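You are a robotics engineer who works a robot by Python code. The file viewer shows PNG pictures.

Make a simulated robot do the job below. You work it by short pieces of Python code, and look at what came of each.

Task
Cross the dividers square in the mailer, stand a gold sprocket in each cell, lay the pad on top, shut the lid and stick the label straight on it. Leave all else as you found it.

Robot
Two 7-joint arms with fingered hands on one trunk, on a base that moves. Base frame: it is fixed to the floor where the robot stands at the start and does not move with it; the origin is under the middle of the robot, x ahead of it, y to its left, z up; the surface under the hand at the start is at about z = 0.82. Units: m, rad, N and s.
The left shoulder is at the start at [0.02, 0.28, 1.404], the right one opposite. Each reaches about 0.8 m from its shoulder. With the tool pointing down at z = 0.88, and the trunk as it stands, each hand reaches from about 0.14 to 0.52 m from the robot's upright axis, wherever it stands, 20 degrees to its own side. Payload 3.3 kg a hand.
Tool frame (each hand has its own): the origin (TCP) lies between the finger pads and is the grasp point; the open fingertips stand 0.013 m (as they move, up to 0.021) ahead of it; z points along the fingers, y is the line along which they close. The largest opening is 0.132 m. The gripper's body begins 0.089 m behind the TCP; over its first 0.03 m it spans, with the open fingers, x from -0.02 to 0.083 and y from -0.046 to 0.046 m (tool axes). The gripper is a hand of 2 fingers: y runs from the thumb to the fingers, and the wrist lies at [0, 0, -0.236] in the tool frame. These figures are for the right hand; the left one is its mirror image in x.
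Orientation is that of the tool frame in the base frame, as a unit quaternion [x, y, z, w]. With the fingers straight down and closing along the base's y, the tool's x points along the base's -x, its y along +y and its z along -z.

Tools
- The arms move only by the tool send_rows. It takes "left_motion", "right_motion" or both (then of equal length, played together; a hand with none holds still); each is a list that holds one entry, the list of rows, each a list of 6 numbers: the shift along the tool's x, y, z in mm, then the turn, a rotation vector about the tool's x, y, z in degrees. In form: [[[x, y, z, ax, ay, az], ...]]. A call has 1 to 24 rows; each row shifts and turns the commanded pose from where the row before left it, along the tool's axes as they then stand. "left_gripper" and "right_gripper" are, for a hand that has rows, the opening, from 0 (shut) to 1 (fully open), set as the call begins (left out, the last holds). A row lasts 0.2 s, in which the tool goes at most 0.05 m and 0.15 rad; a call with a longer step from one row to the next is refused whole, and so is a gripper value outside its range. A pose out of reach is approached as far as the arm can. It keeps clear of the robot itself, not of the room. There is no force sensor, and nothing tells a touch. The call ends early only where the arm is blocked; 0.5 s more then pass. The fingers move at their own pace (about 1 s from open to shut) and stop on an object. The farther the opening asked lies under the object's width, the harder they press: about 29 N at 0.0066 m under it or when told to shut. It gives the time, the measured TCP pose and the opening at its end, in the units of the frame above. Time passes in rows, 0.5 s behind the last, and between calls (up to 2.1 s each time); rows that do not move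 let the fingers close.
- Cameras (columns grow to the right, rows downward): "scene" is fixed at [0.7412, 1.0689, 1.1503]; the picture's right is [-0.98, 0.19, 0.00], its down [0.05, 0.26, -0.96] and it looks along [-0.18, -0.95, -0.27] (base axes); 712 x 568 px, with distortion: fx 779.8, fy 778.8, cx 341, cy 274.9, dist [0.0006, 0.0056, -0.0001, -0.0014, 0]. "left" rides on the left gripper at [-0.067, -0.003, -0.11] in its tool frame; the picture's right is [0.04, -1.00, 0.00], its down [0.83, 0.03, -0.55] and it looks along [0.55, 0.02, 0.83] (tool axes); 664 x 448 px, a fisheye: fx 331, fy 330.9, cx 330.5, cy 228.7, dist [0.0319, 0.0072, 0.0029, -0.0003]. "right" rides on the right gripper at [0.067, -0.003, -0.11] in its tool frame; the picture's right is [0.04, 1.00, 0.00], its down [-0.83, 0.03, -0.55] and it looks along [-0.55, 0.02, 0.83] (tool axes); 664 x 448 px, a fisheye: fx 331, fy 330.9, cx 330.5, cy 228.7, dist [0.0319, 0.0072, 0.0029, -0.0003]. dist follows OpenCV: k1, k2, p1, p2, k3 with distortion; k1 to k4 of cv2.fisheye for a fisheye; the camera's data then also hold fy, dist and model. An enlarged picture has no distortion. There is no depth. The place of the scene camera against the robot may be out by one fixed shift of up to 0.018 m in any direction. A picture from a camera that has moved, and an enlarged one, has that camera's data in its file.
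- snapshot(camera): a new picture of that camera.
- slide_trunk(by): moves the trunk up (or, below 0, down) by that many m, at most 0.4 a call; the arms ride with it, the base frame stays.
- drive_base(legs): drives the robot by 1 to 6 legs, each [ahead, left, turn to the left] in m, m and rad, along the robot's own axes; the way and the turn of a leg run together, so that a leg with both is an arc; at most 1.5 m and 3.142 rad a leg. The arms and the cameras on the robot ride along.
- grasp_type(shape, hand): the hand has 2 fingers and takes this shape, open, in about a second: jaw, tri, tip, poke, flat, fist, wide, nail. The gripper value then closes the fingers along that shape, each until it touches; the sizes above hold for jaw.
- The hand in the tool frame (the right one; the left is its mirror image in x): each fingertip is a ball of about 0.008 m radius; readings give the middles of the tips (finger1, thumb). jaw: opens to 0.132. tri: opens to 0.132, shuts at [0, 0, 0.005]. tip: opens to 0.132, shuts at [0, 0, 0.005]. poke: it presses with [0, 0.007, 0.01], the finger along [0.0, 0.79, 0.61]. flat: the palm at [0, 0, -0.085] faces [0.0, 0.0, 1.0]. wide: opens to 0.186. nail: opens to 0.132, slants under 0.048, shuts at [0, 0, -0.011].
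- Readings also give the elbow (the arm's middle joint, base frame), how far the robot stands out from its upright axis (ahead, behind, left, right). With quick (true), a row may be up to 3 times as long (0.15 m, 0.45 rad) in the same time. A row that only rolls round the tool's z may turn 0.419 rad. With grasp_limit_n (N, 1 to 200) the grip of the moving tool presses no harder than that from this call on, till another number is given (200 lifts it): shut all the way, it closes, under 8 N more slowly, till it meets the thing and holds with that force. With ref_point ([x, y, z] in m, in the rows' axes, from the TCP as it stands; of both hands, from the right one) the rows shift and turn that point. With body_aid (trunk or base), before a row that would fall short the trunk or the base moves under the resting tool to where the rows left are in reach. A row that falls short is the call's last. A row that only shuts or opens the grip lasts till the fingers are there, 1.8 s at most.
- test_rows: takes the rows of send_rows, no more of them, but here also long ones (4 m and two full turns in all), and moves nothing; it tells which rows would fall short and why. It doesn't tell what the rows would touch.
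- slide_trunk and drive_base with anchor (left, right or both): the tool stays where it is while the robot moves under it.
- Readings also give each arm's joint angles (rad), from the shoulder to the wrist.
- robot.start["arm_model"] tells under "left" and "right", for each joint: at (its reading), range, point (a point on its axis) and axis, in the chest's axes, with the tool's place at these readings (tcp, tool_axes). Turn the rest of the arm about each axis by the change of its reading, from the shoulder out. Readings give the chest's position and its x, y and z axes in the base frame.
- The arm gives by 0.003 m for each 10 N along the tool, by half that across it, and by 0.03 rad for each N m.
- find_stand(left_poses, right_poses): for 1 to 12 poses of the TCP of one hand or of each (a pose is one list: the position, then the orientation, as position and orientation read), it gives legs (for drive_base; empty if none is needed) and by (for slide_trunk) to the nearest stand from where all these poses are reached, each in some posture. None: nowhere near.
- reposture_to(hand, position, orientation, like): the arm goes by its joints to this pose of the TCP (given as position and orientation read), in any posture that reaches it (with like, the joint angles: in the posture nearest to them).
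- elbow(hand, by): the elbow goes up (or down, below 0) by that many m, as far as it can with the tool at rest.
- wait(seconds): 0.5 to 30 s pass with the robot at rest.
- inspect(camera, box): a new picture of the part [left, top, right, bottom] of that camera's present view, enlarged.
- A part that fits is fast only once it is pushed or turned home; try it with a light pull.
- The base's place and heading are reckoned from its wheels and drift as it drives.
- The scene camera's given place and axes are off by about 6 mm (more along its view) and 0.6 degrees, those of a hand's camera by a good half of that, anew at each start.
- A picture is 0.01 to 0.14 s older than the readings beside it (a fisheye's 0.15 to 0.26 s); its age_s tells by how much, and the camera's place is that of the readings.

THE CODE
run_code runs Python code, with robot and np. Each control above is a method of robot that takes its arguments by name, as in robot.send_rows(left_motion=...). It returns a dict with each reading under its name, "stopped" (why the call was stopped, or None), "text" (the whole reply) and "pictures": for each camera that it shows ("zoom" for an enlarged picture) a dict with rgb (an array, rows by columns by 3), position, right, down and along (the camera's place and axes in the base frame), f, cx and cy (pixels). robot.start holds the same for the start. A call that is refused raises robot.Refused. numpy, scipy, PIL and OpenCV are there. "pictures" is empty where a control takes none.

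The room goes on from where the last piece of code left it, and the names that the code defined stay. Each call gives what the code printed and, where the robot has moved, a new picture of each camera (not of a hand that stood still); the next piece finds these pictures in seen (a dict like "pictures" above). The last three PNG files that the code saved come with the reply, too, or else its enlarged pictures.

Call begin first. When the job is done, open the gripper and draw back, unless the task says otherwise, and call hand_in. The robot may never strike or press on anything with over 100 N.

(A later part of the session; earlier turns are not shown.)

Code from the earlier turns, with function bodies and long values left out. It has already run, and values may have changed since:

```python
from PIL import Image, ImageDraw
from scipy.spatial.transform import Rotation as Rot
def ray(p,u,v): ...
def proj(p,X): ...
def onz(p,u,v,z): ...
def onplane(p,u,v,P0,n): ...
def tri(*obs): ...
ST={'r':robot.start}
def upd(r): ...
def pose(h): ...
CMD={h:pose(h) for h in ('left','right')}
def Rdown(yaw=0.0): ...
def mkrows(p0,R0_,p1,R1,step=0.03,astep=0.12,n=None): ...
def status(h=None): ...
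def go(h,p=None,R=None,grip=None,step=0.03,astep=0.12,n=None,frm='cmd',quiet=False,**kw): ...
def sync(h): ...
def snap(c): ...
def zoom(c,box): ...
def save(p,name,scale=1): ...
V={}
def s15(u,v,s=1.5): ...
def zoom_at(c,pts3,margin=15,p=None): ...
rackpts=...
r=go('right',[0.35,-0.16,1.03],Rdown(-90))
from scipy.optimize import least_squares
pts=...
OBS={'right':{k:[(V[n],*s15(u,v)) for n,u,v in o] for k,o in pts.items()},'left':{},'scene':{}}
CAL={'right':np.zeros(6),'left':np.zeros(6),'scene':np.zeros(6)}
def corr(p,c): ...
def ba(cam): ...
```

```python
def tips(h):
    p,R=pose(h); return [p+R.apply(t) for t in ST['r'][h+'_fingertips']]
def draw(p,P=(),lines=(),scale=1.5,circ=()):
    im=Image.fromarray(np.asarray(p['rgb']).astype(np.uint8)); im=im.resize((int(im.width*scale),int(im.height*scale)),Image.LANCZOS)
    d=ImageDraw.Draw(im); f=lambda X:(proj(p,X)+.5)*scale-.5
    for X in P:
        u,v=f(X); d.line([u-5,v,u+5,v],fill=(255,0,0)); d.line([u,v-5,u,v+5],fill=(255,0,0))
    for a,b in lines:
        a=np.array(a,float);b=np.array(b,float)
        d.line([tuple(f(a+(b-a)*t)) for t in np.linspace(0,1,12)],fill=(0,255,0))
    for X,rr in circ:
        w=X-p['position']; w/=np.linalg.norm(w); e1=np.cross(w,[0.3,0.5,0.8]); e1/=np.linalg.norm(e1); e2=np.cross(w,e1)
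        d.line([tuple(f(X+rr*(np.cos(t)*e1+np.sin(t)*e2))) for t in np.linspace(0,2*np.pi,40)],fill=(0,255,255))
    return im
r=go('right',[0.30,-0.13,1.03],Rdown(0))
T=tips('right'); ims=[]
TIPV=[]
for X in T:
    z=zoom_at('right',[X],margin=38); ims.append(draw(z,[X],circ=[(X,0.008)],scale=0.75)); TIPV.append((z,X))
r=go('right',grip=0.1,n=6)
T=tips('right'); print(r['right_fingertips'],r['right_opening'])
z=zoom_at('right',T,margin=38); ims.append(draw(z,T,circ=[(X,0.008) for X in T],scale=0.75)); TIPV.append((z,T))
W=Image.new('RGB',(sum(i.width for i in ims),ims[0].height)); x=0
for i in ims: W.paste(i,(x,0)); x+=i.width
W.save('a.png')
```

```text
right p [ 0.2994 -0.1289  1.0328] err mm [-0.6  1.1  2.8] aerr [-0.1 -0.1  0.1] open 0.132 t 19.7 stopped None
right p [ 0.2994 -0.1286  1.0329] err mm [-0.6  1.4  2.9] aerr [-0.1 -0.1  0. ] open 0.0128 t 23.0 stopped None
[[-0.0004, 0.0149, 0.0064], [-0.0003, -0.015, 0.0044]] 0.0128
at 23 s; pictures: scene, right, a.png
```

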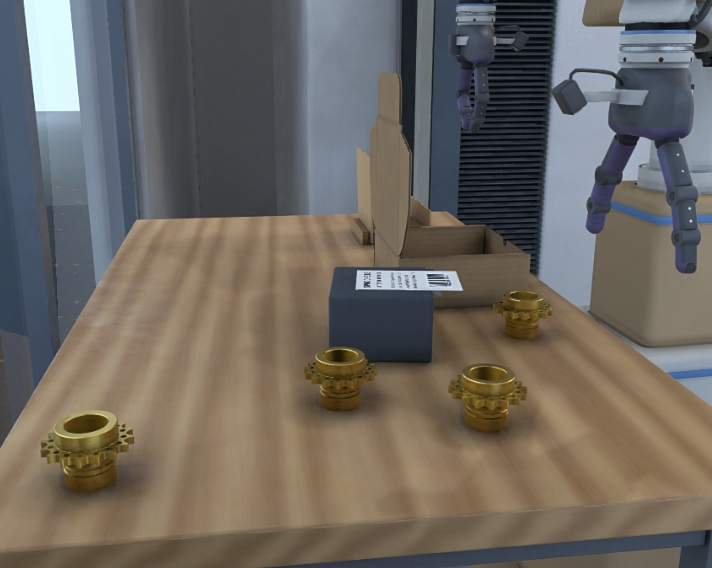

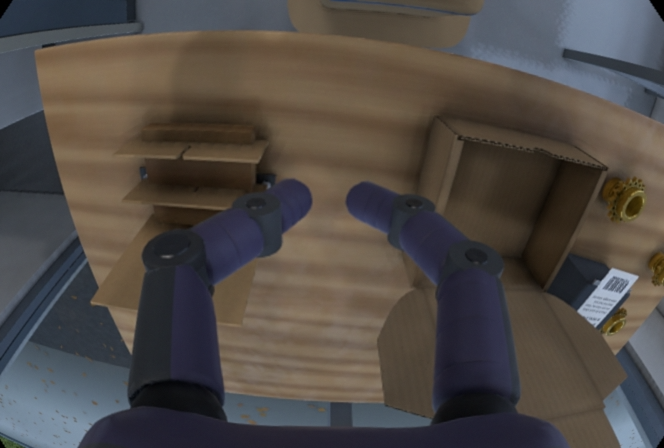

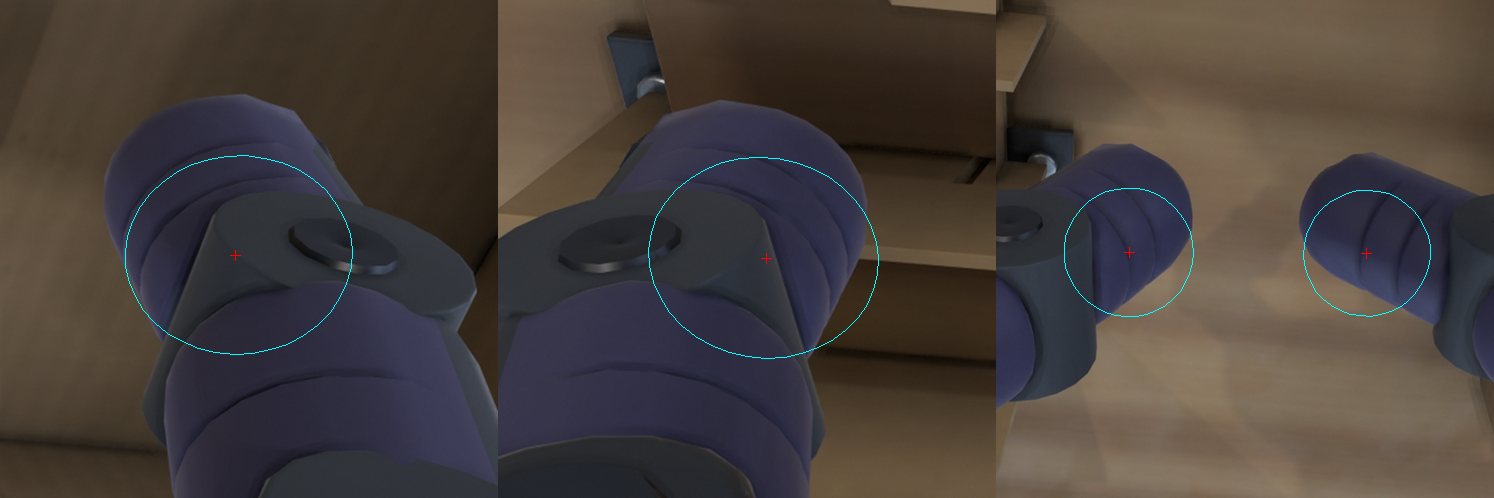

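```python
boxpts=[[0.305,-0.03,0.9],[0.31,0.145,0.9],[0.48,0.145,0.9],[0.475,-0.035,0.9],[0.305,-0.03,0.815],[0.31,0.15,0.815]]
r=go('right',[0.25,0.055,1.06],Rdown(0),grip=1.0)
V['b1']=zoom_at('right',boxpts); save(V['b1'],'a.png',1.5)
r=go('right',[0.36,-0.07,1.06],Rdown(90))
V['b2']=zoom_at('right',boxpts); save(V['b2'],'b.png',1.5)
V['r4']=snap('right')
# tilted view: fingers pointing forward/down
Rt=Rot.from_euler('y',-30,degrees=True)*Rdown(0)
r=go('right',[0.27,0.0,1.02],Rdown(0))
r=go('right',[0.24,0.055,0.96],Rt)
V['b3']=zoom_at('right',boxpts); save(V['b3'],'c.png',1.5)
V['r5']=snap('right')
```

```text
right p [0.2575 0.0203 1.0566] err mm [  7.5 -34.7  -3.4] aerr [-0.1  0.   0. ] open 0.132 t 24.8 stopped None
right p [ 0.369  -0.1038  1.0571] err mm [  9.  -33.8  -2.9] aerr [ 0.2 -0.   0.2] open 0.132 t 28.1 stopped None
right p [ 0.28   -0.0338  1.0152] err mm [ 10.  -33.8  -4.8] aerr [ 0.2  0.1 -0.2] open 0.132 t 31.4 stopped None
right p [ 0.2673 -0.0115  0.9906] err mm [ 27.3 -66.5  30.6] aerr [-0.3 17.7 -0.2] open 0.132 t 32.4 stopped None
at 32 s; pictures: scene, right, a.png, b.png, c.png
```

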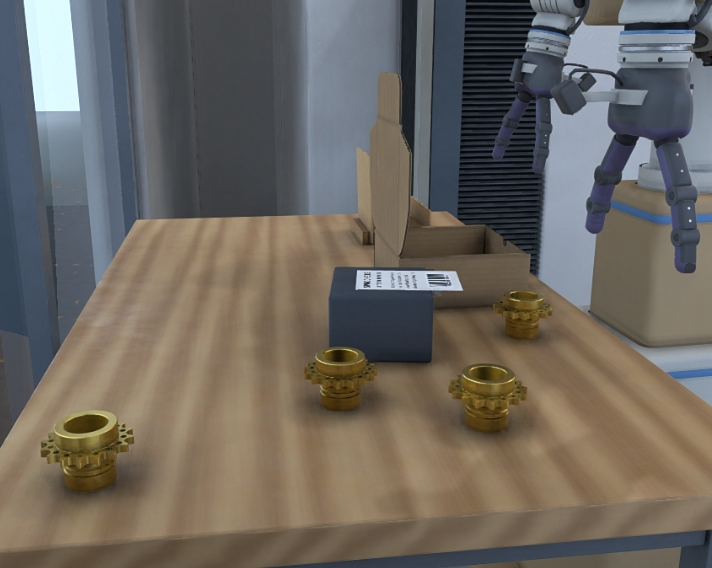

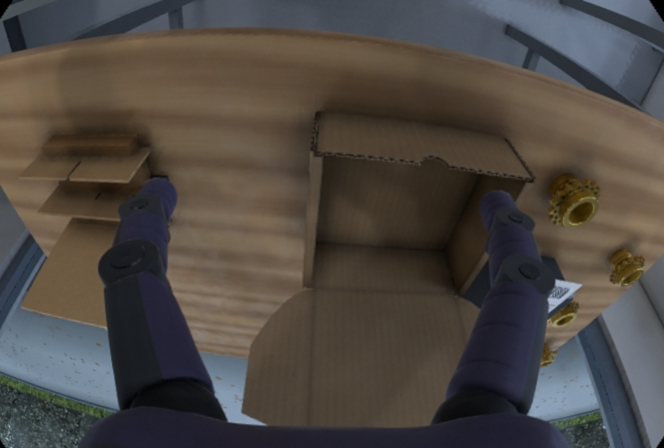

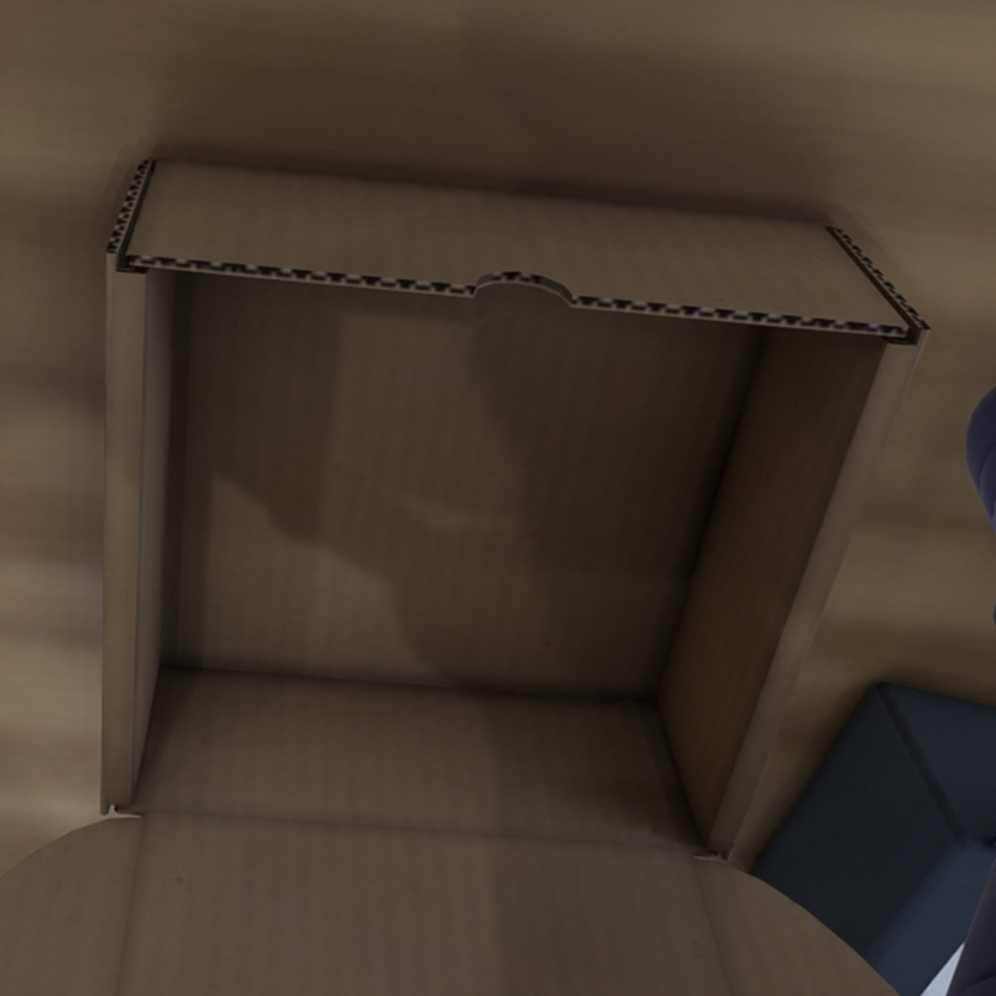

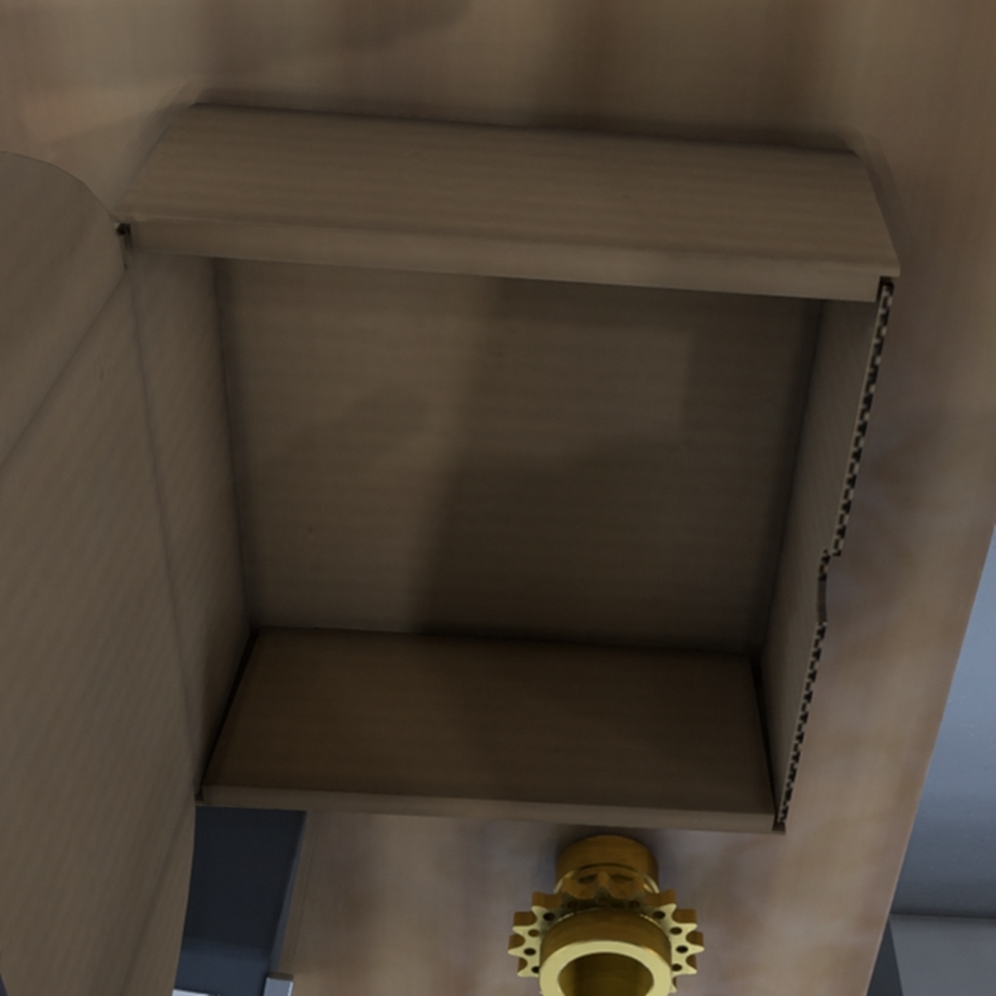

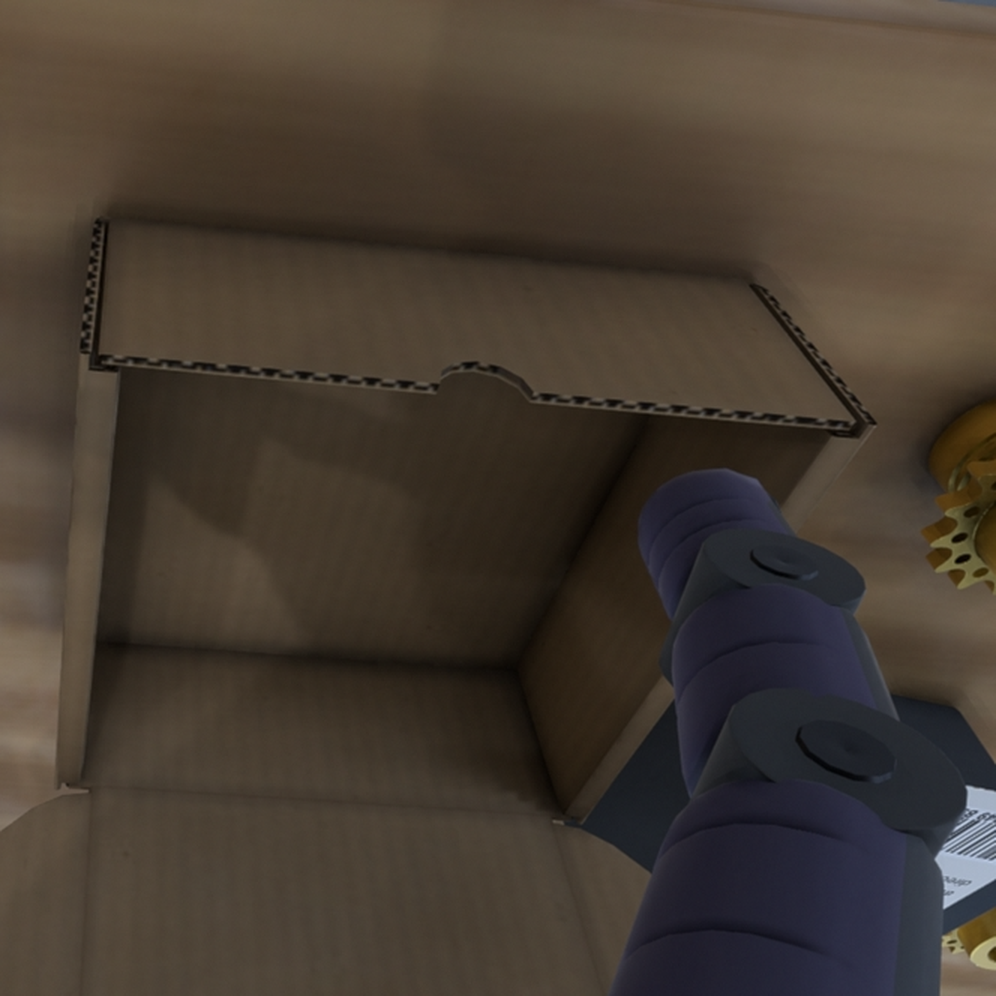

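```python
print(ST['r']['text'])
sync('right')
def go(h,p=None,R=None,grip=None,step=0.03,astep=0.12,n=None,frm='cmd',quiet=False,tol=0.008,**kw):
    p0,R0_=CMD[h] if frm=='cmd' else pose(h)
    if p is None: p=p0
    if R is None: R=R0_
    p=np.asarray(p,float)
    rows=mkrows(p0,R0_,p,R,step,astep,n)
    r=None
    for i in range(0,len(rows),24):
        a={h+'_motion':[rows[i:i+24]]}
        if grip is not None and i==0: a[h+'_gripper']=float(grip)
        r=upd(robot.send_rows(**a,**kw))
        first=r['text'].split('time_s')[0].strip()
        if first: print('NOTE:',first)
        if r['stopped'] or 'short' in r['text']:
            print('STOPPED/SHORT',r['stopped']); print(r['text']); CMD[h]=pose(h); raise RuntimeError('short')
    CMD[h]=(p,R)
    if not quiet: status(h)
    return r
pts={
'bx_ft-':[('b1',107,252),('b2',900,274),('b3',80,353)],
'bx_ft+':[('b1',930,331),('b2',785,832),('b3',876,426)],
'bx_fb-':[('b1',143,160),('b2',855,153),('b3',96,220)],
'bx_notch-':[('b1',474,297),('b2',831,555),('b3',438,393)],
'bx_notch+':[('b1',572,306),('b2',817,624),('b3',532,402)],
'bx_inbb+':[('b1',660,702),('b2',252,627),('b3',518,668)],
'bx_int-f':[('b1',146,274),('b2',875,302),('b3',119,373)],
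'bx_int+f':[('b1',885,343),('b2',773,814),('b3',830,436)],
'bx_int-b':[('b1',133,805),('b2',131,248),('b3',83,782)],
'bx_int+b':[('b1',709,846),('b2',204,785),('b3',566,815)],
'dot':[('b1',180,879),('b2',101,375),('b3',126,852)],
'dot2':[('b1',547,643),('b2',310,530)],
}
OBS['right'].update({k:[(V[n],*s15(u,v)) for n,u,v in o] for k,o in pts.items()})
ba('right')
```

```text
time_s: 32.4
left_position: [0.3476, 0.4469, 0.9786]
left_orientation: [0.0, 1.0, -0.001, -0.002]
left_opening: 0.132
left_shape: jaw
left_fingertips: [[-0.0001, 0.0742, 0.005], [-0.0005, -0.0748, 0.0045]]
left_joint angles: [0.236, 0.161, 0.387, 1.71, 0.136, -1.99, 1.031]
left_elbow: [0.1129, 0.3387, 1.1347]
right_position: [0.2673, -0.0115, 0.9906]
right_orientation: [0.001, 0.994, -0.003, 0.107]
right_opening: 0.132
right_shape: jaw
right_fingertips: [[0.0005, 0.0733, 0.0049], [0.0002, -0.0741, 0.0047]]
right_joint angles: [1.513, -0.307, -2.028, 1.775, -1.262, -0.332, 2.093]
right_elbow: [0.2882, -0.1665, 1.3778]
right hand out of reach, approached as far as the arm can: row 3 (row 3: the arm would meet the robot's body; short by 0.016 m and 0.105 rad)
right joints allow a turn about the tool's z of: [0.873, 0.0]
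trunk travel left (down, up): [-0.685, 0.076]
robot x, y, heading: [0.0023, -0.0023, 0.001]
stands out: [0.44, 0.28, 0.53, 0.343]
chest position: [0.0046, 0.0019, 1.4049]
chest axes: [[1.0, 0.0, -0.004], [0.0, 1.0, -0.0016], [0.004, 0.0016, 1.0]]
cal mm [ 5.9108 -4.4387 -0.554 ] deg [-0.3274 -0.9998  0.7989] sd [0.9487 1.5046 1.5436 0.1332 0.1587 0.1485]
A-n [ 0.3298 -0.3405  0.867 ] [0.001, 0.0004, 0.0007, 0.0011]  raw [ 0.3321 -0.3398  0.8717] [0.001, 0.001, 0.0008, 0.0018]
A+n [ 0.3408 -0.1884  0.8673] [0.0002, 0.0003, 0.0008, 0.0005]  raw [ 0.3398 -0.1899  0.8725] [0.0005, 0.0006, 0.0008, 0.0013]
A-f [ 0.3327 -0.3407  0.867 ] [0.0008, 0.0006, 0.0007, 0.0012]  raw [ 0.3349 -0.3399  0.8717] [0.0009, 0.0011, 0.0008, 0.0018]
A+f [ 0.3438 -0.1885  0.8676] [0.0003, 0.0002, 0.0006, 0.0004]  raw [ 0.3428 -0.19    0.8728] [0.0004, 0.0006, 0.0007, 0.0012]
B-n [ 0.3812 -0.3441  0.8681] [0.001, 0.0009, 0.0008, 0.0016]  raw [ 0.3828 -0.3423  0.8726] [0.0009, 0.001, 0.0009, 0.0021]
B+n [ 0.3919 -0.1922  0.869 ] [0.0003, 0.0003, 0.001, 0.0011]  raw [ 0.3903 -0.1927  0.8739] [0.0008, 0.0005, 0.0011, 0.0018]
P+n [ 0.4477 -0.1958  0.9637] [0.0004, 0.0006, 0.0012, 0.0012]  raw [ 0.4453 -0.1958  0.9673] [0.0006, 0.0004, 0.0014, 0.0019]
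P-n [ 0.4372 -0.3483  0.9627] [0.0013, 0.0006, 0.0011]  raw [ 0.4376 -0.3459  0.9669] [0.0013, 0.0009, 0.0021]
rail_top_-y [ 0.3173 -0.3249  0.8297] [0.0005, 0.0006, 0.0007, 0.0008]  raw [ 0.3194 -0.3246  0.8347] [0.0004, 0.0014, 0.0007, 0.0013]
rail_top_+y [ 0.3264 -0.2018  0.8299] [0.0005, 0.0004, 0.0004, 0.001]  raw [ 0.3259 -0.2033  0.8354] [0.0009, 0.0007, 0.0006, 0.0015]
plate+y [ 0.3821 -0.1837  0.8095] [0.0003, 0.0001, 0.0015, 0.0017]  raw [ 0.3804 -0.1842  0.8148] [0.0004, 0.001, 0.0018, 0.0013]
bx_ft- [ 0.304  -0.0259  0.8807] [0.0007, 0.0011, 0.0005]  raw [ 0.3055 -0.0272  0.8859] [0.0013, 0.0006, 0.0007]
bx_ft+ [0.3156 0.1584 0.8854] [0.0021, 0.0021, 0.0006]  raw [0.3135 0.1553 0.8896] [0.003, 0.0023, 0.001]
bx_fb- [ 0.3057 -0.0257  0.8131] [0.0006, 0.0012, 0.0008]  raw [ 0.3068 -0.0269  0.8187] [0.0014, 0.0011, 0.0004]
bx_notch- [0.3118 0.0562 0.8814] [0.0014, 0.0021, 0.0007]  raw [0.3117 0.054  0.8862] [0.0021, 0.0018, 0.0004]
bx_notch+ [0.3132 0.0784 0.8825] [0.0013, 0.0016, 0.0003]  raw [0.3126 0.076  0.8871] [0.002, 0.0014, 0.0007]
bx_inbb+ [0.4839 0.139  0.8196] [0.0014, 0.0006, 0.0017]  raw [0.4796 0.1396 0.8239] [0.0025, 0.0008, 0.0023]
bx_int-f [ 0.309  -0.0176  0.8802] [0.0009, 0.0019, 0.001]  raw [ 0.3103 -0.0189  0.8853] [0.0015, 0.0014, 0.0001]
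bx_int+f [0.3193 0.1498 0.8851] [0.0015, 0.0012, 0.0006]  raw [0.3174 0.1469 0.8893] [0.0024, 0.0015, 0.0012]
bx_int-b [ 0.4753 -0.0292  0.8815] [0.0008, 0.0005, 0.0004]  raw [ 0.4745 -0.0268  0.8855] [0.0012, 0.0003, 0.0012]
bx_int+b [0.4827 0.1396 0.8859] [0.0011, 0.0003, 0.0012]  raw [0.4786 0.1398 0.8898] [0.002, 0.0007, 0.0019]
dot [ 0.4764 -0.0131  0.908 ] [0.001, 0.0003, 0.001]  raw [ 0.4753 -0.011   0.9118] [0.0013, 0.0008, 0.0019]
dot2 [0.4606 0.0988 0.8201] [0.0003, 0.0003]  raw [0.4575 0.0997 0.8247] [0.001, 0.001]
at 32 s; pictures: none, as the robot has not moved
```

```python
def ba2(cam,sp=0.0007,sa=0.002,fs=False,verbose=True):
    O=OBS[cam]; names=list(O)
    views=[]
    for k in names:
        for p,u,v in O[k]:
            if not any(p is q for q in views): views.append(p)
    idx=lambda p:[i for i,q in enumerate(views) if q is p][0]
    ob=[(j,idx(p),u,v) for j,k in enumerate(names) for p,u,v in O[k]]
    X0=np.array([tri(*O[k])[0] for k in names]); nv=len(views)
    def res(x):
        c=x[:6]; s=x[6]; D=x[7:7+6*nv].reshape(-1,6); X=x[7+6*nv:].reshape(-1,3); out=[]
        Q=[corr(p,c+D[i]) for i,p in enumerate(views)]
        for q in Q: q['f']=q['f']*(1+s)
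        for j,i,u,v in ob: out+=list((proj(Q[i],X[j])-[u,v])/1.0)
        out+=list(c[:3]/0.003)+list(c[3:]/0.006)+[s/(0.02 if fs else 1e-5)]+list((D/([sp]*3+[sa]*3)).ravel())
        return np.array(out)
    s=least_squares(res,np.r_[np.zeros(7+6*nv),X0.ravel()],loss='soft_l1',x_scale=0.001)
    x=s.x; cov=np.linalg.inv(s.jac.T@s.jac)
    print('cal mm',x[:3]*1000,'deg',np.degrees(x[3:6]),'fs',x[6],'sd',np.sqrt(np.diag(cov))[:7]*[1e3,1e3,1e3,57,57,57,1],'cost',s.cost)
    D=x[7:7+6*nv].reshape(-1,6)
    print(np.round(np.c_[D[:,:3]*1000,np.degrees(D[:,3:])],2))
    X=dict(zip(names,x[7+6*nv:].reshape(-1,3)))
    if verbose:
        for k in names: print(k,X[k])
    return x[:6],X
c,X=ba2('right')
c2,X2=ba2('right',fs=True,verbose=False)
```

```text
cal mm [ 0.2014 -2.1708 -2.0609] deg [-0.0357 -0.034   0.1917] fs 4.0855032109611955e-10 sd [1.1664 2.3958 3.1413 0.1254 0.2017 0.2806 0.    ] cost 27.833215849016387
[[-0.36 -0.1   0.17 -0.02 -0.03  0.05]
 [ 0.05 -0.46 -0.26  0.09 -0.02 -0.02]
 [ 0.12 -0.02  1.75  0.05  0.04 -0.02]
 [ 0.94  0.67 -1.05 -0.04  0.11  0.01]
 [-0.15 -0.49  0.44  0.05 -0.06 -0.1 ]
 [-0.34  0.14 -0.04 -0.09 -0.16  0.59]
 [ 0.05  0.19 -0.54 -0.03  0.11 -0.04]]
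A-n [ 0.3315 -0.3415  0.8681]
A+n [ 0.3399 -0.1894  0.8682]
A-f [ 0.3343 -0.3417  0.8682]
A+f [ 0.3429 -0.1894  0.8685]
B-n [ 0.3829 -0.3443  0.8692]
B+n [ 0.3913 -0.1924  0.8698]
P+n [ 0.4472 -0.1958  0.9648]
P-n [ 0.4385 -0.3478  0.9651]
rail_top_-y [ 0.3186 -0.3261  0.8306]
rail_top_+y [ 0.3258 -0.2029  0.8305]
plate+y [ 0.3812 -0.1836  0.8096]
bx_ft- [ 0.3045 -0.0272  0.8827]
bx_ft+ [0.3145 0.1596 0.8849]
bx_fb- [ 0.3056 -0.0268  0.8151]
bx_notch- [0.3115 0.0555 0.8825]
bx_notch+ [0.3127 0.0779 0.8832]
bx_inbb+ [0.484  0.1426 0.8174]
bx_int-f [ 0.3094 -0.0188  0.8822]
bx_int+f [0.3182 0.1508 0.8846]
bx_int-b [ 0.4767 -0.0278  0.8813]
bx_int+b [0.4833 0.143  0.8844]
dot [ 0.478  -0.0116  0.908 ]
dot2 [0.4608 0.1012 0.8179]
cal mm [ 0.2006 -2.1915 -2.0697] deg [-0.037  -0.0341  0.1913] fs 0.00023267468451003894 sd [1.1665 2.4914 3.1582 0.1323 0.2016 0.2807 0.0076] cost 27.832740582292647
[[-0.36 -0.1   0.17 -0.02 -0.03  0.05]
 [ 0.05 -0.45 -0.25  0.09 -0.02 -0.02]
 [ 0.12 -0.02  1.76  0.04  0.04 -0.02]
 [ 0.94  0.67 -1.04 -0.04  0.11  0.01]
 [-0.15 -0.49  0.44  0.05 -0.06 -0.1 ]
 [-0.34  0.14 -0.04 -0.1  -0.16  0.6 ]
 [ 0.05  0.19 -0.53 -0.03  0.11 -0.04]]
at 32 s; pictures: none, as the robot has not moved
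```

```python
CAL['right']=c
def go(h,p=None,R=None,grip=None,step=0.03,astep=0.12,n=None,frm='cmd',quiet=False,**kw):
    p0,R0_=CMD[h] if frm=='cmd' else pose(h)
    if p is None: p=p0
    if R is None: R=R0_
    p=np.asarray(p,float)
    rows=mkrows(p0,R0_,p,R,step,astep,n)
    r=None
    for i in range(0,len(rows),24):
        a={h+'_motion':[rows[i:i+24]]}
        if grip is not None and i==0: a[h+'_gripper']=float(grip)
        r=upd(robot.send_rows(**a,**kw))
        if r['stopped'] or 'short' in r['text'] or 'out of reach' in r['text']:
            print('STOPPED/SHORT',r['stopped']); print(r['text']); CMD[h]=pose(h); raise RuntimeError('short')
    CMD[h]=(p,R)
    if not quiet: status(h)
    return r
def wait(s=0.5): return upd(robot.wait(seconds=s))
def test(h,p,R,frm=None):
    p0,R0_=frm or CMD[h]
    rows=mkrows(p0,R0_,p,R,step=0.05,astep=0.15)
    if len(rows)>24: rows=mkrows(p0,R0_,p,R,n=24)
    t=robot.test_rows(**{h+'_motion':[rows]})['text']; print(h,np.array(p),t.split('\n')[0] if 'every row' in t else t)
def hcat(ims):
    W=Image.new('RGB',(sum(i.width for i in ims),max(i.height for i in ims))); x=0
    for i in ims: W.paste(i,(x,0)); x+=i.width
    return W
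def vcat(ims):
    W=Image.new('RGB',(max(i.width for i in ims),sum(i.height for i in ims))); y=0
    for i in ims: W.paste(i,(0,y)); y+=i.height
    return W
go('right',[0.30,-0.15,1.05],Rdown(0))
go('left',[0.45,0.45,1.02],Rdown(65))
def handview(h='left'):
    wait(0.5)
    p,R=pose(h); P=[p+R.apply(x) for x in [[0,0.09,0.02],[0,-0.09,0.02],[0,0.09,-0.15],[0,-0.09,-0.15]]]
    z=zoom_at('scene',P,margin=2)
    L=[(p+R.apply([0,y,0.02]),p+R.apply([0,y,-0.14])) for y in np.arange(-0.08,0.081,0.02)]+[(p+R.apply([0,-0.08,zz]),p+R.apply([0,0.08,zz])) for zz in np.arange(-0.14,0.021,0.02)]
    print(ST['r'][h+'_opening'],ST['r'][h+'_fingertips'])
    return draw(z,[p],lines=L,circ=[(X,0.008) for X in tips(h)],scale=0.9)
ims=[]
for g in (1.0,0.45,0.2,0.0):
    go('left',grip=g,n=2,quiet=True); ims.append(handview())
vcat([hcat(ims[:2]),hcat(ims[2:])]).save('a.png')
```

```text
right p [ 0.2986 -0.1525  1.0524] err mm [-1.4 -2.5  2.4] aerr [ 0.8 -0.2  0. ] open 0.132 t 34.0 stopped None
left p [0.45   0.4474 1.0209] err mm [ 0.  -2.6  0.9] aerr [-0.1 -0.3 -0.2] open 0.132 t 37.3 stopped None
0.132 [[-0.0001, 0.0742, 0.005], [-0.0005, -0.0748, 0.0045]]
0.059 [[0.0001, 0.037, 0.005], [-0.0004, -0.0381, 0.0037]]
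0.0263 [[0.0, 0.0212, 0.0048], [0.0009, -0.0218, 0.0053]]
0.0 [[0.0001, 0.0059, 0.0042], [0.0, -0.0037, 0.0036]]
at 45 s; pictures: scene, right, left, a.png
```

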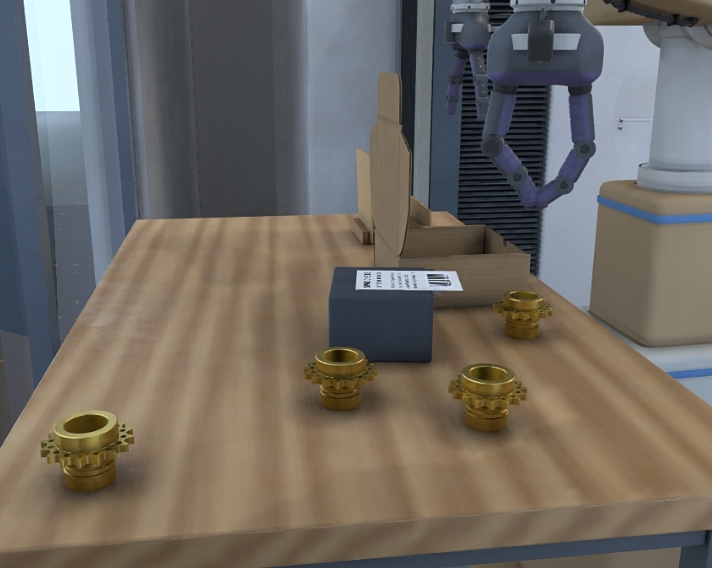

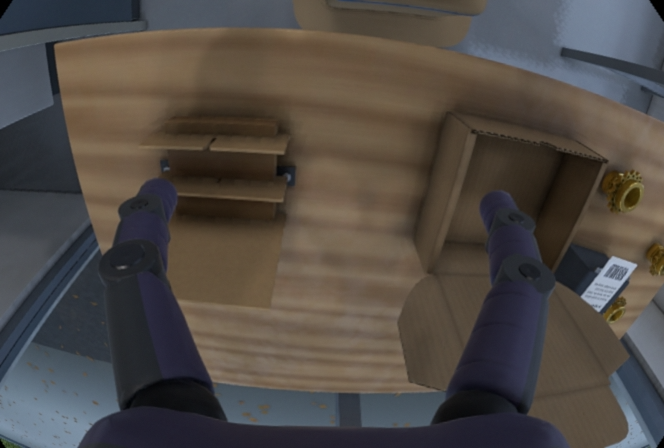

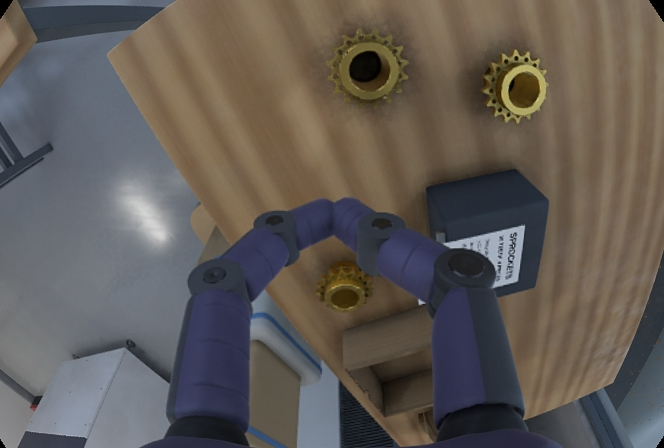

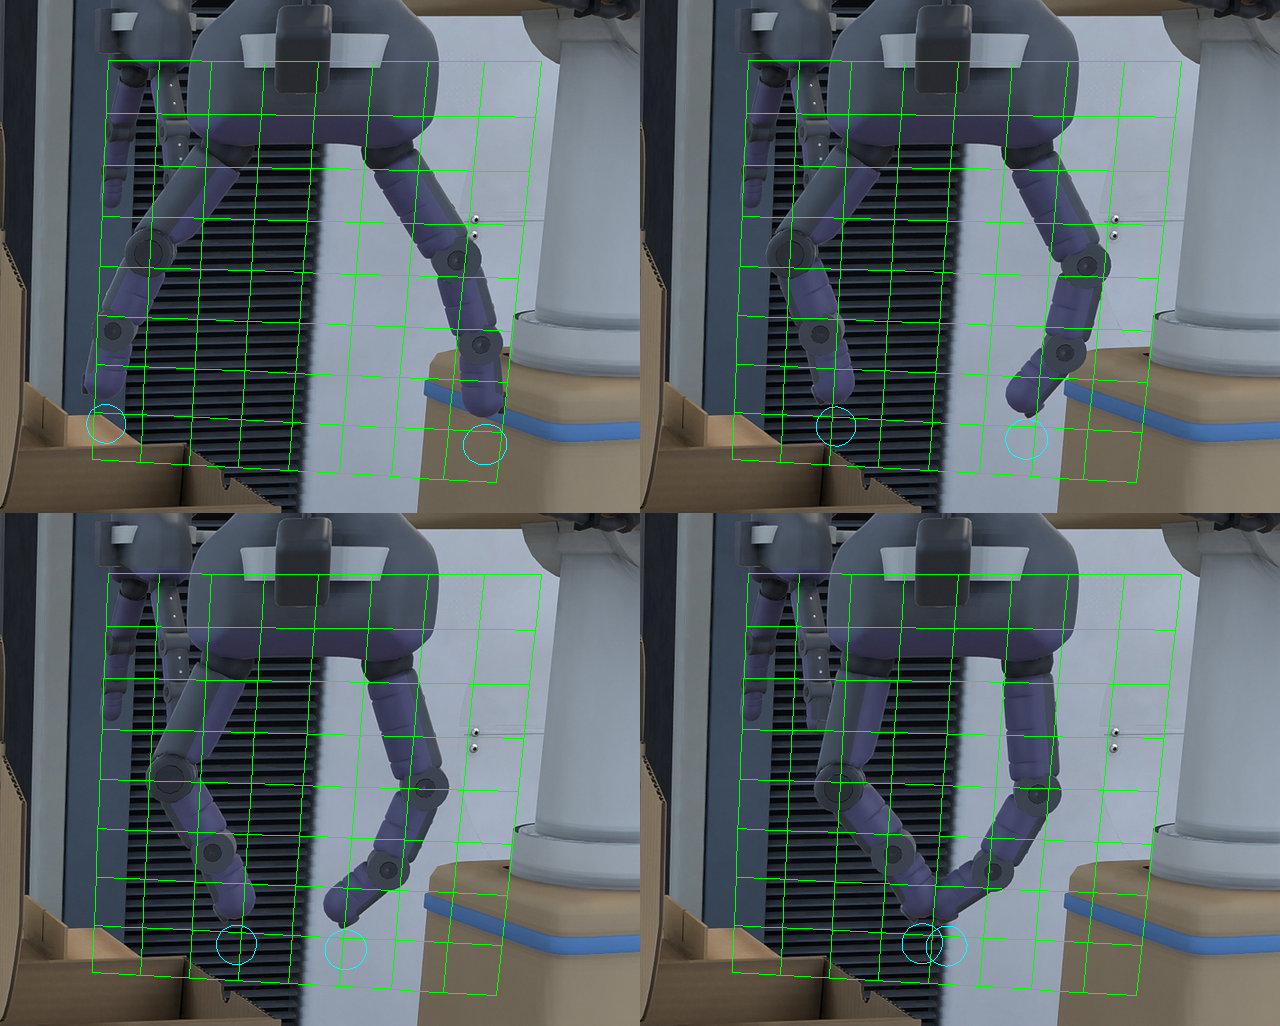

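```python
def handview(h='left',dz=-0.017):
    wait(0.5)
    p,R=pose(h); p=p+R.apply([0,0,dz]); P=[p+R.apply(x) for x in [[0,0.08,0.03],[0,-0.08,0.03],[0,0.08,-0.10],[0,-0.08,-0.10]]]
    z=zoom_at('scene',P,margin=2)
    L=[(p+R.apply([0,y,0.02]),p+R.apply([0,y,-0.10])) for y in np.arange(-0.08,0.081,0.02)]+[(p+R.apply([0,-0.08,zz]),p+R.apply([0,0.08,zz])) for zz in np.arange(-0.10,0.021,0.02)]
    print(ST['r'][h+'_shape'],ST['r'][h+'_opening'],ST['r'][h+'_fingertips'])
    return draw(z,[p],lines=L,circ=[(X+R.apply([0,0,dz]),0.008) for X in tips(h)],scale=0.7)
ims=[]
go('left',grip=0.1,n=2,quiet=True); ims.append(handview())
for sh,gs in (('tip',[0.1]),('tri',[0.1]),('nail',[0.33,0.1]),('poke',[None]),('flat',[None]),('fist',[None])):
    upd(robot.grasp_type(shape=sh,hand='left'))
    for g in gs:
        if g is not None: go('left',grip=g,n=2,quiet=True)
        ims.append(handview())
upd(robot.grasp_type(shape='jaw',hand='left'))
go('left',grip=0.3,n=2,quiet=True); ims.append(handview())
vcat([hcat(ims[:3]),hcat(ims[3:6]),hcat(ims[6:])]).save('a.png')
```

```text
jaw 0.0137 [[0.0007, 0.0147, 0.005], [0.0002, -0.0151, 0.0045]]
tip 0.0133 [[-0.0003, 0.0136, 0.0052], [-0.0004, -0.0154, 0.0049]]
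tri 0.0123 [[0.0005, 0.0136, 0.0051], [0.0001, -0.0143, 0.0047]]
nail 0.04 [[0.0001, 0.0291, -0.0113], [-0.0003, -0.0298, -0.0106]]
nail 0.012 [[0.0002, 0.014, -0.0108], [-0.0002, -0.0145, -0.0112]]
poke 0.0 [[0.0004, 0.0106, -0.0323], [-0.0007, 0.0, 0.0055]]
flat 0.0 [[0.0002, 0.0318, 0.0161], [-0.0001, 0.0217, 0.0025]]
fist 0.0 [[0.0003, -0.0021, 0.0072], [-0.0004, -0.0073, -0.0008]]
jaw 0.0391 [[0.0003, 0.0281, 0.0051], [-0.0001, -0.0287, 0.0058]]
at 70 s; pictures: scene, left, a.png
```

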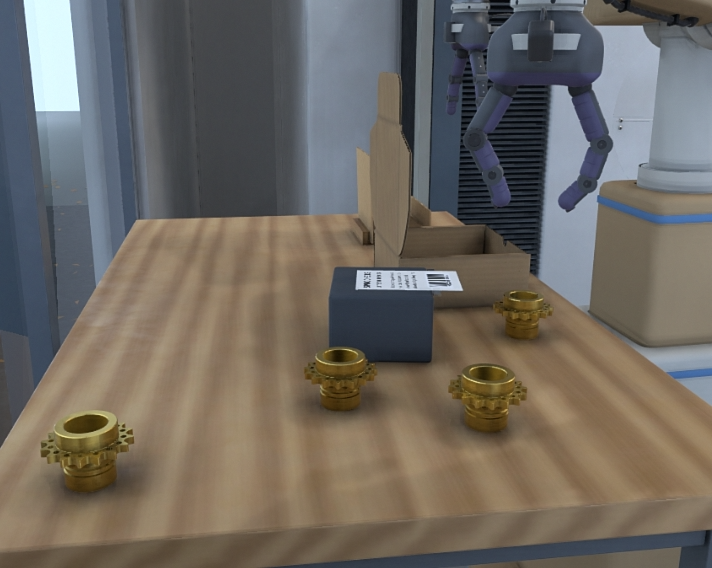

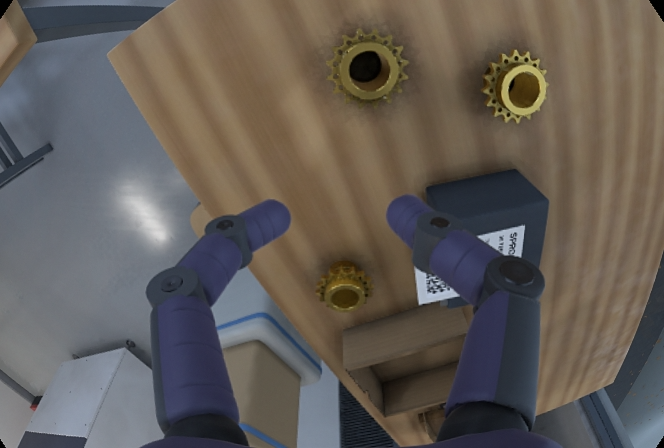

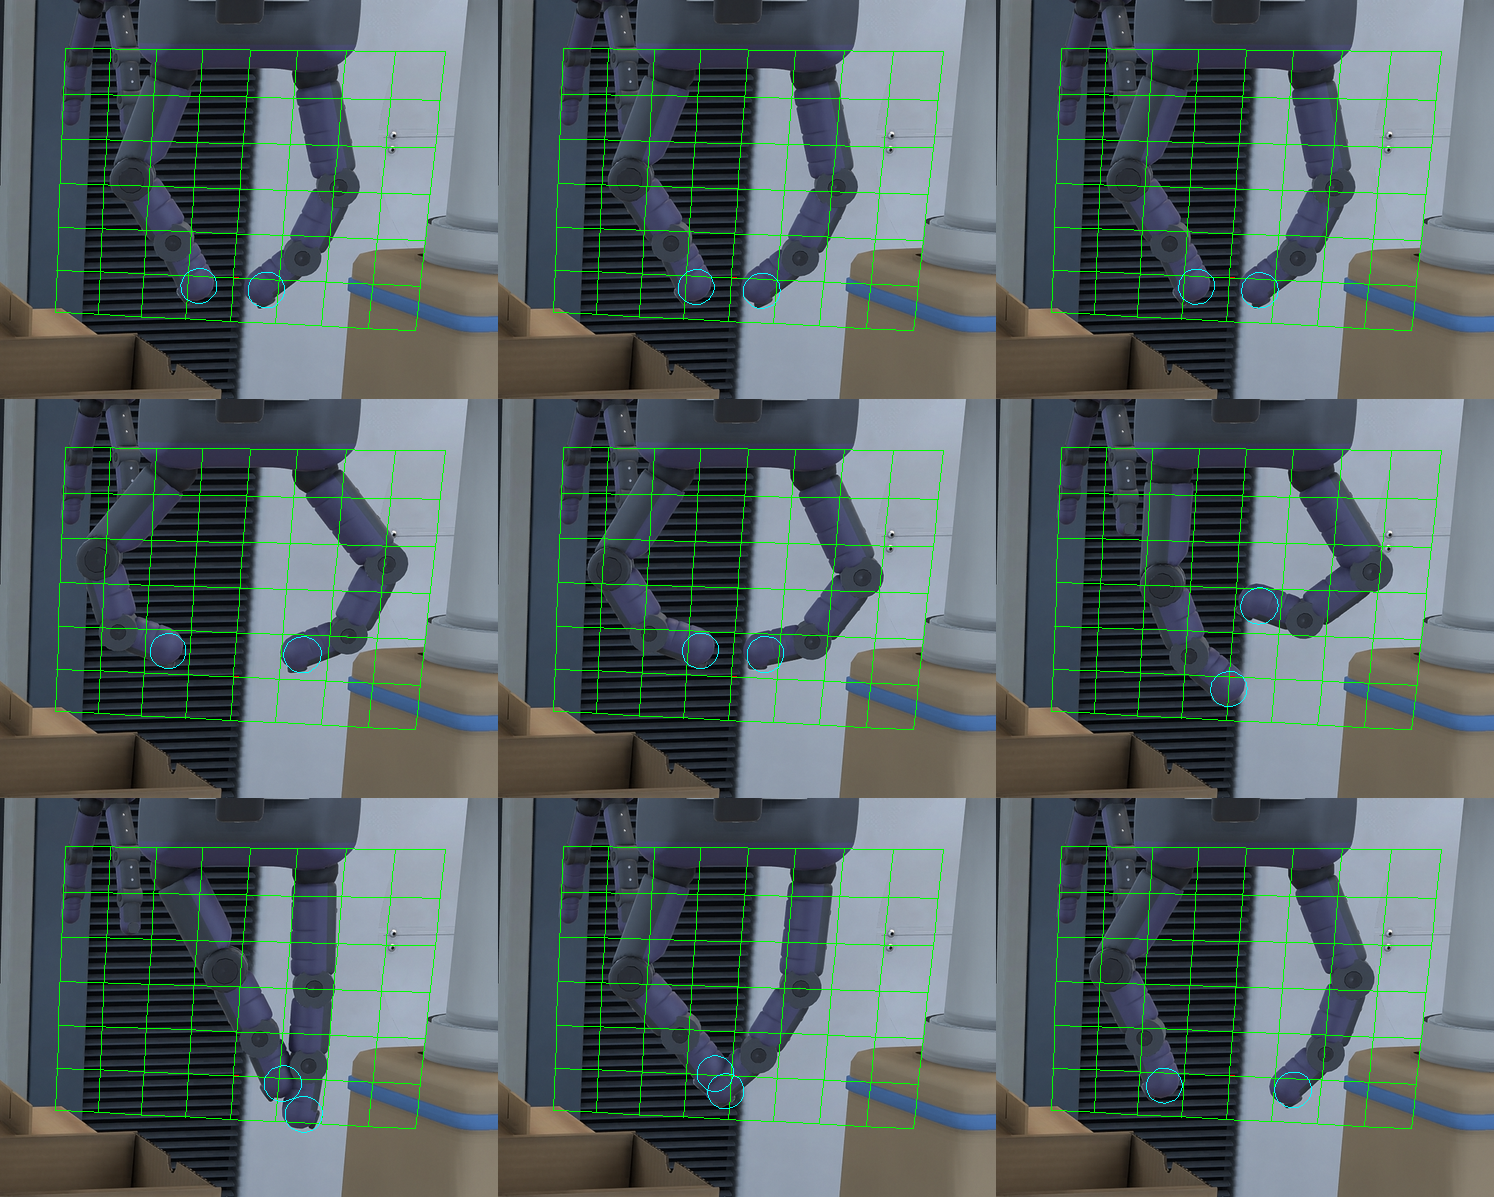

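```python
go('left',grip=1.0,n=2,quiet=True)
ABpts=[X[k] for k in ('A-n','A+n','B-n','B+n','rail_top_-y','rail_top_+y','plate+y')]
ims=[]
P0=[0.34,-0.265,1.02]
for nm,yaw in (('c1',-70),('c2',20),('c3',110),('c4',200)):
    go('right',P0,Rdown(yaw),astep=0.145); wait(1.0)
    V[nm]=zoom_at('right',ABpts,margin=8); ims.append(draw(corr(V[nm],CAL['right']),[],scale=1.2))
hcat(ims[:2]).save('a.png'); hcat(ims[2:]).save('b.png')
print(ST['r']['text'])
```

```text
right p [ 0.3394 -0.267   1.0187] err mm [-0.6 -2.  -1.3] aerr [0.5 0.1 0. ] open 0.132 t 74.1 stopped None
right p [ 0.3381 -0.2664  1.0203] err mm [-1.9 -1.4  0.3] aerr [ 0.5 -0.   0.4] open 0.132 t 77.7 stopped None
right p [ 0.3398 -0.2657  1.0204] err mm [-0.2 -0.7  0.4] aerr [0.3 0.1 0.4] open 0.132 t 81.2 stopped None
right p [ 0.3403 -0.266   1.0208] err mm [ 0.3 -1.   0.8] aerr [0.5 0.1 0.3] open 0.132 t 84.8 stopped None
time_s: 85.8
left_position: [0.4494, 0.4479, 1.0223]
left_orientation: [-0.536, 0.845, -0.001, 0.0]
left_opening: 0.1315
left_shape: jaw
left_fingertips: [[0.0003, 0.0742, 0.0048], [0.0005, -0.0738, 0.0056]]
left_joint angles: [0.609, 0.29, 0.089, 1.283, 0.506, -1.965, 1.99]
left_elbow: [0.2042, 0.3676, 1.1902]
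right_position: [0.3402, -0.2659, 1.0207]
right_orientation: [0.985, 0.174, 0.001, -0.004]
right_opening: 0.132
right_shape: jaw
right_fingertips: [[0.0005, 0.0733, 0.0049], [0.0002, -0.0741, 0.0047]]
right_joint angles: [1.735, 0.614, -2.178, 1.963, -1.037, -0.065, -2.201]
right_elbow: [0.2717, -0.431, 1.4285]
trunk travel left (down, up): [-0.685, 0.076]
robot x, y, heading: [0.0023, -0.0023, 0.001]
stands out: [0.529, 0.28, 0.533, 0.5]
chest position: [0.0065, 0.001, 1.403]
chest axes: [[1.0, 0.0, -0.0047], [0.0, 1.0, -0.0003], [0.0047, 0.0003, 1.0]]
at 86 s; pictures: scene, right, left, a.png, b.png
```

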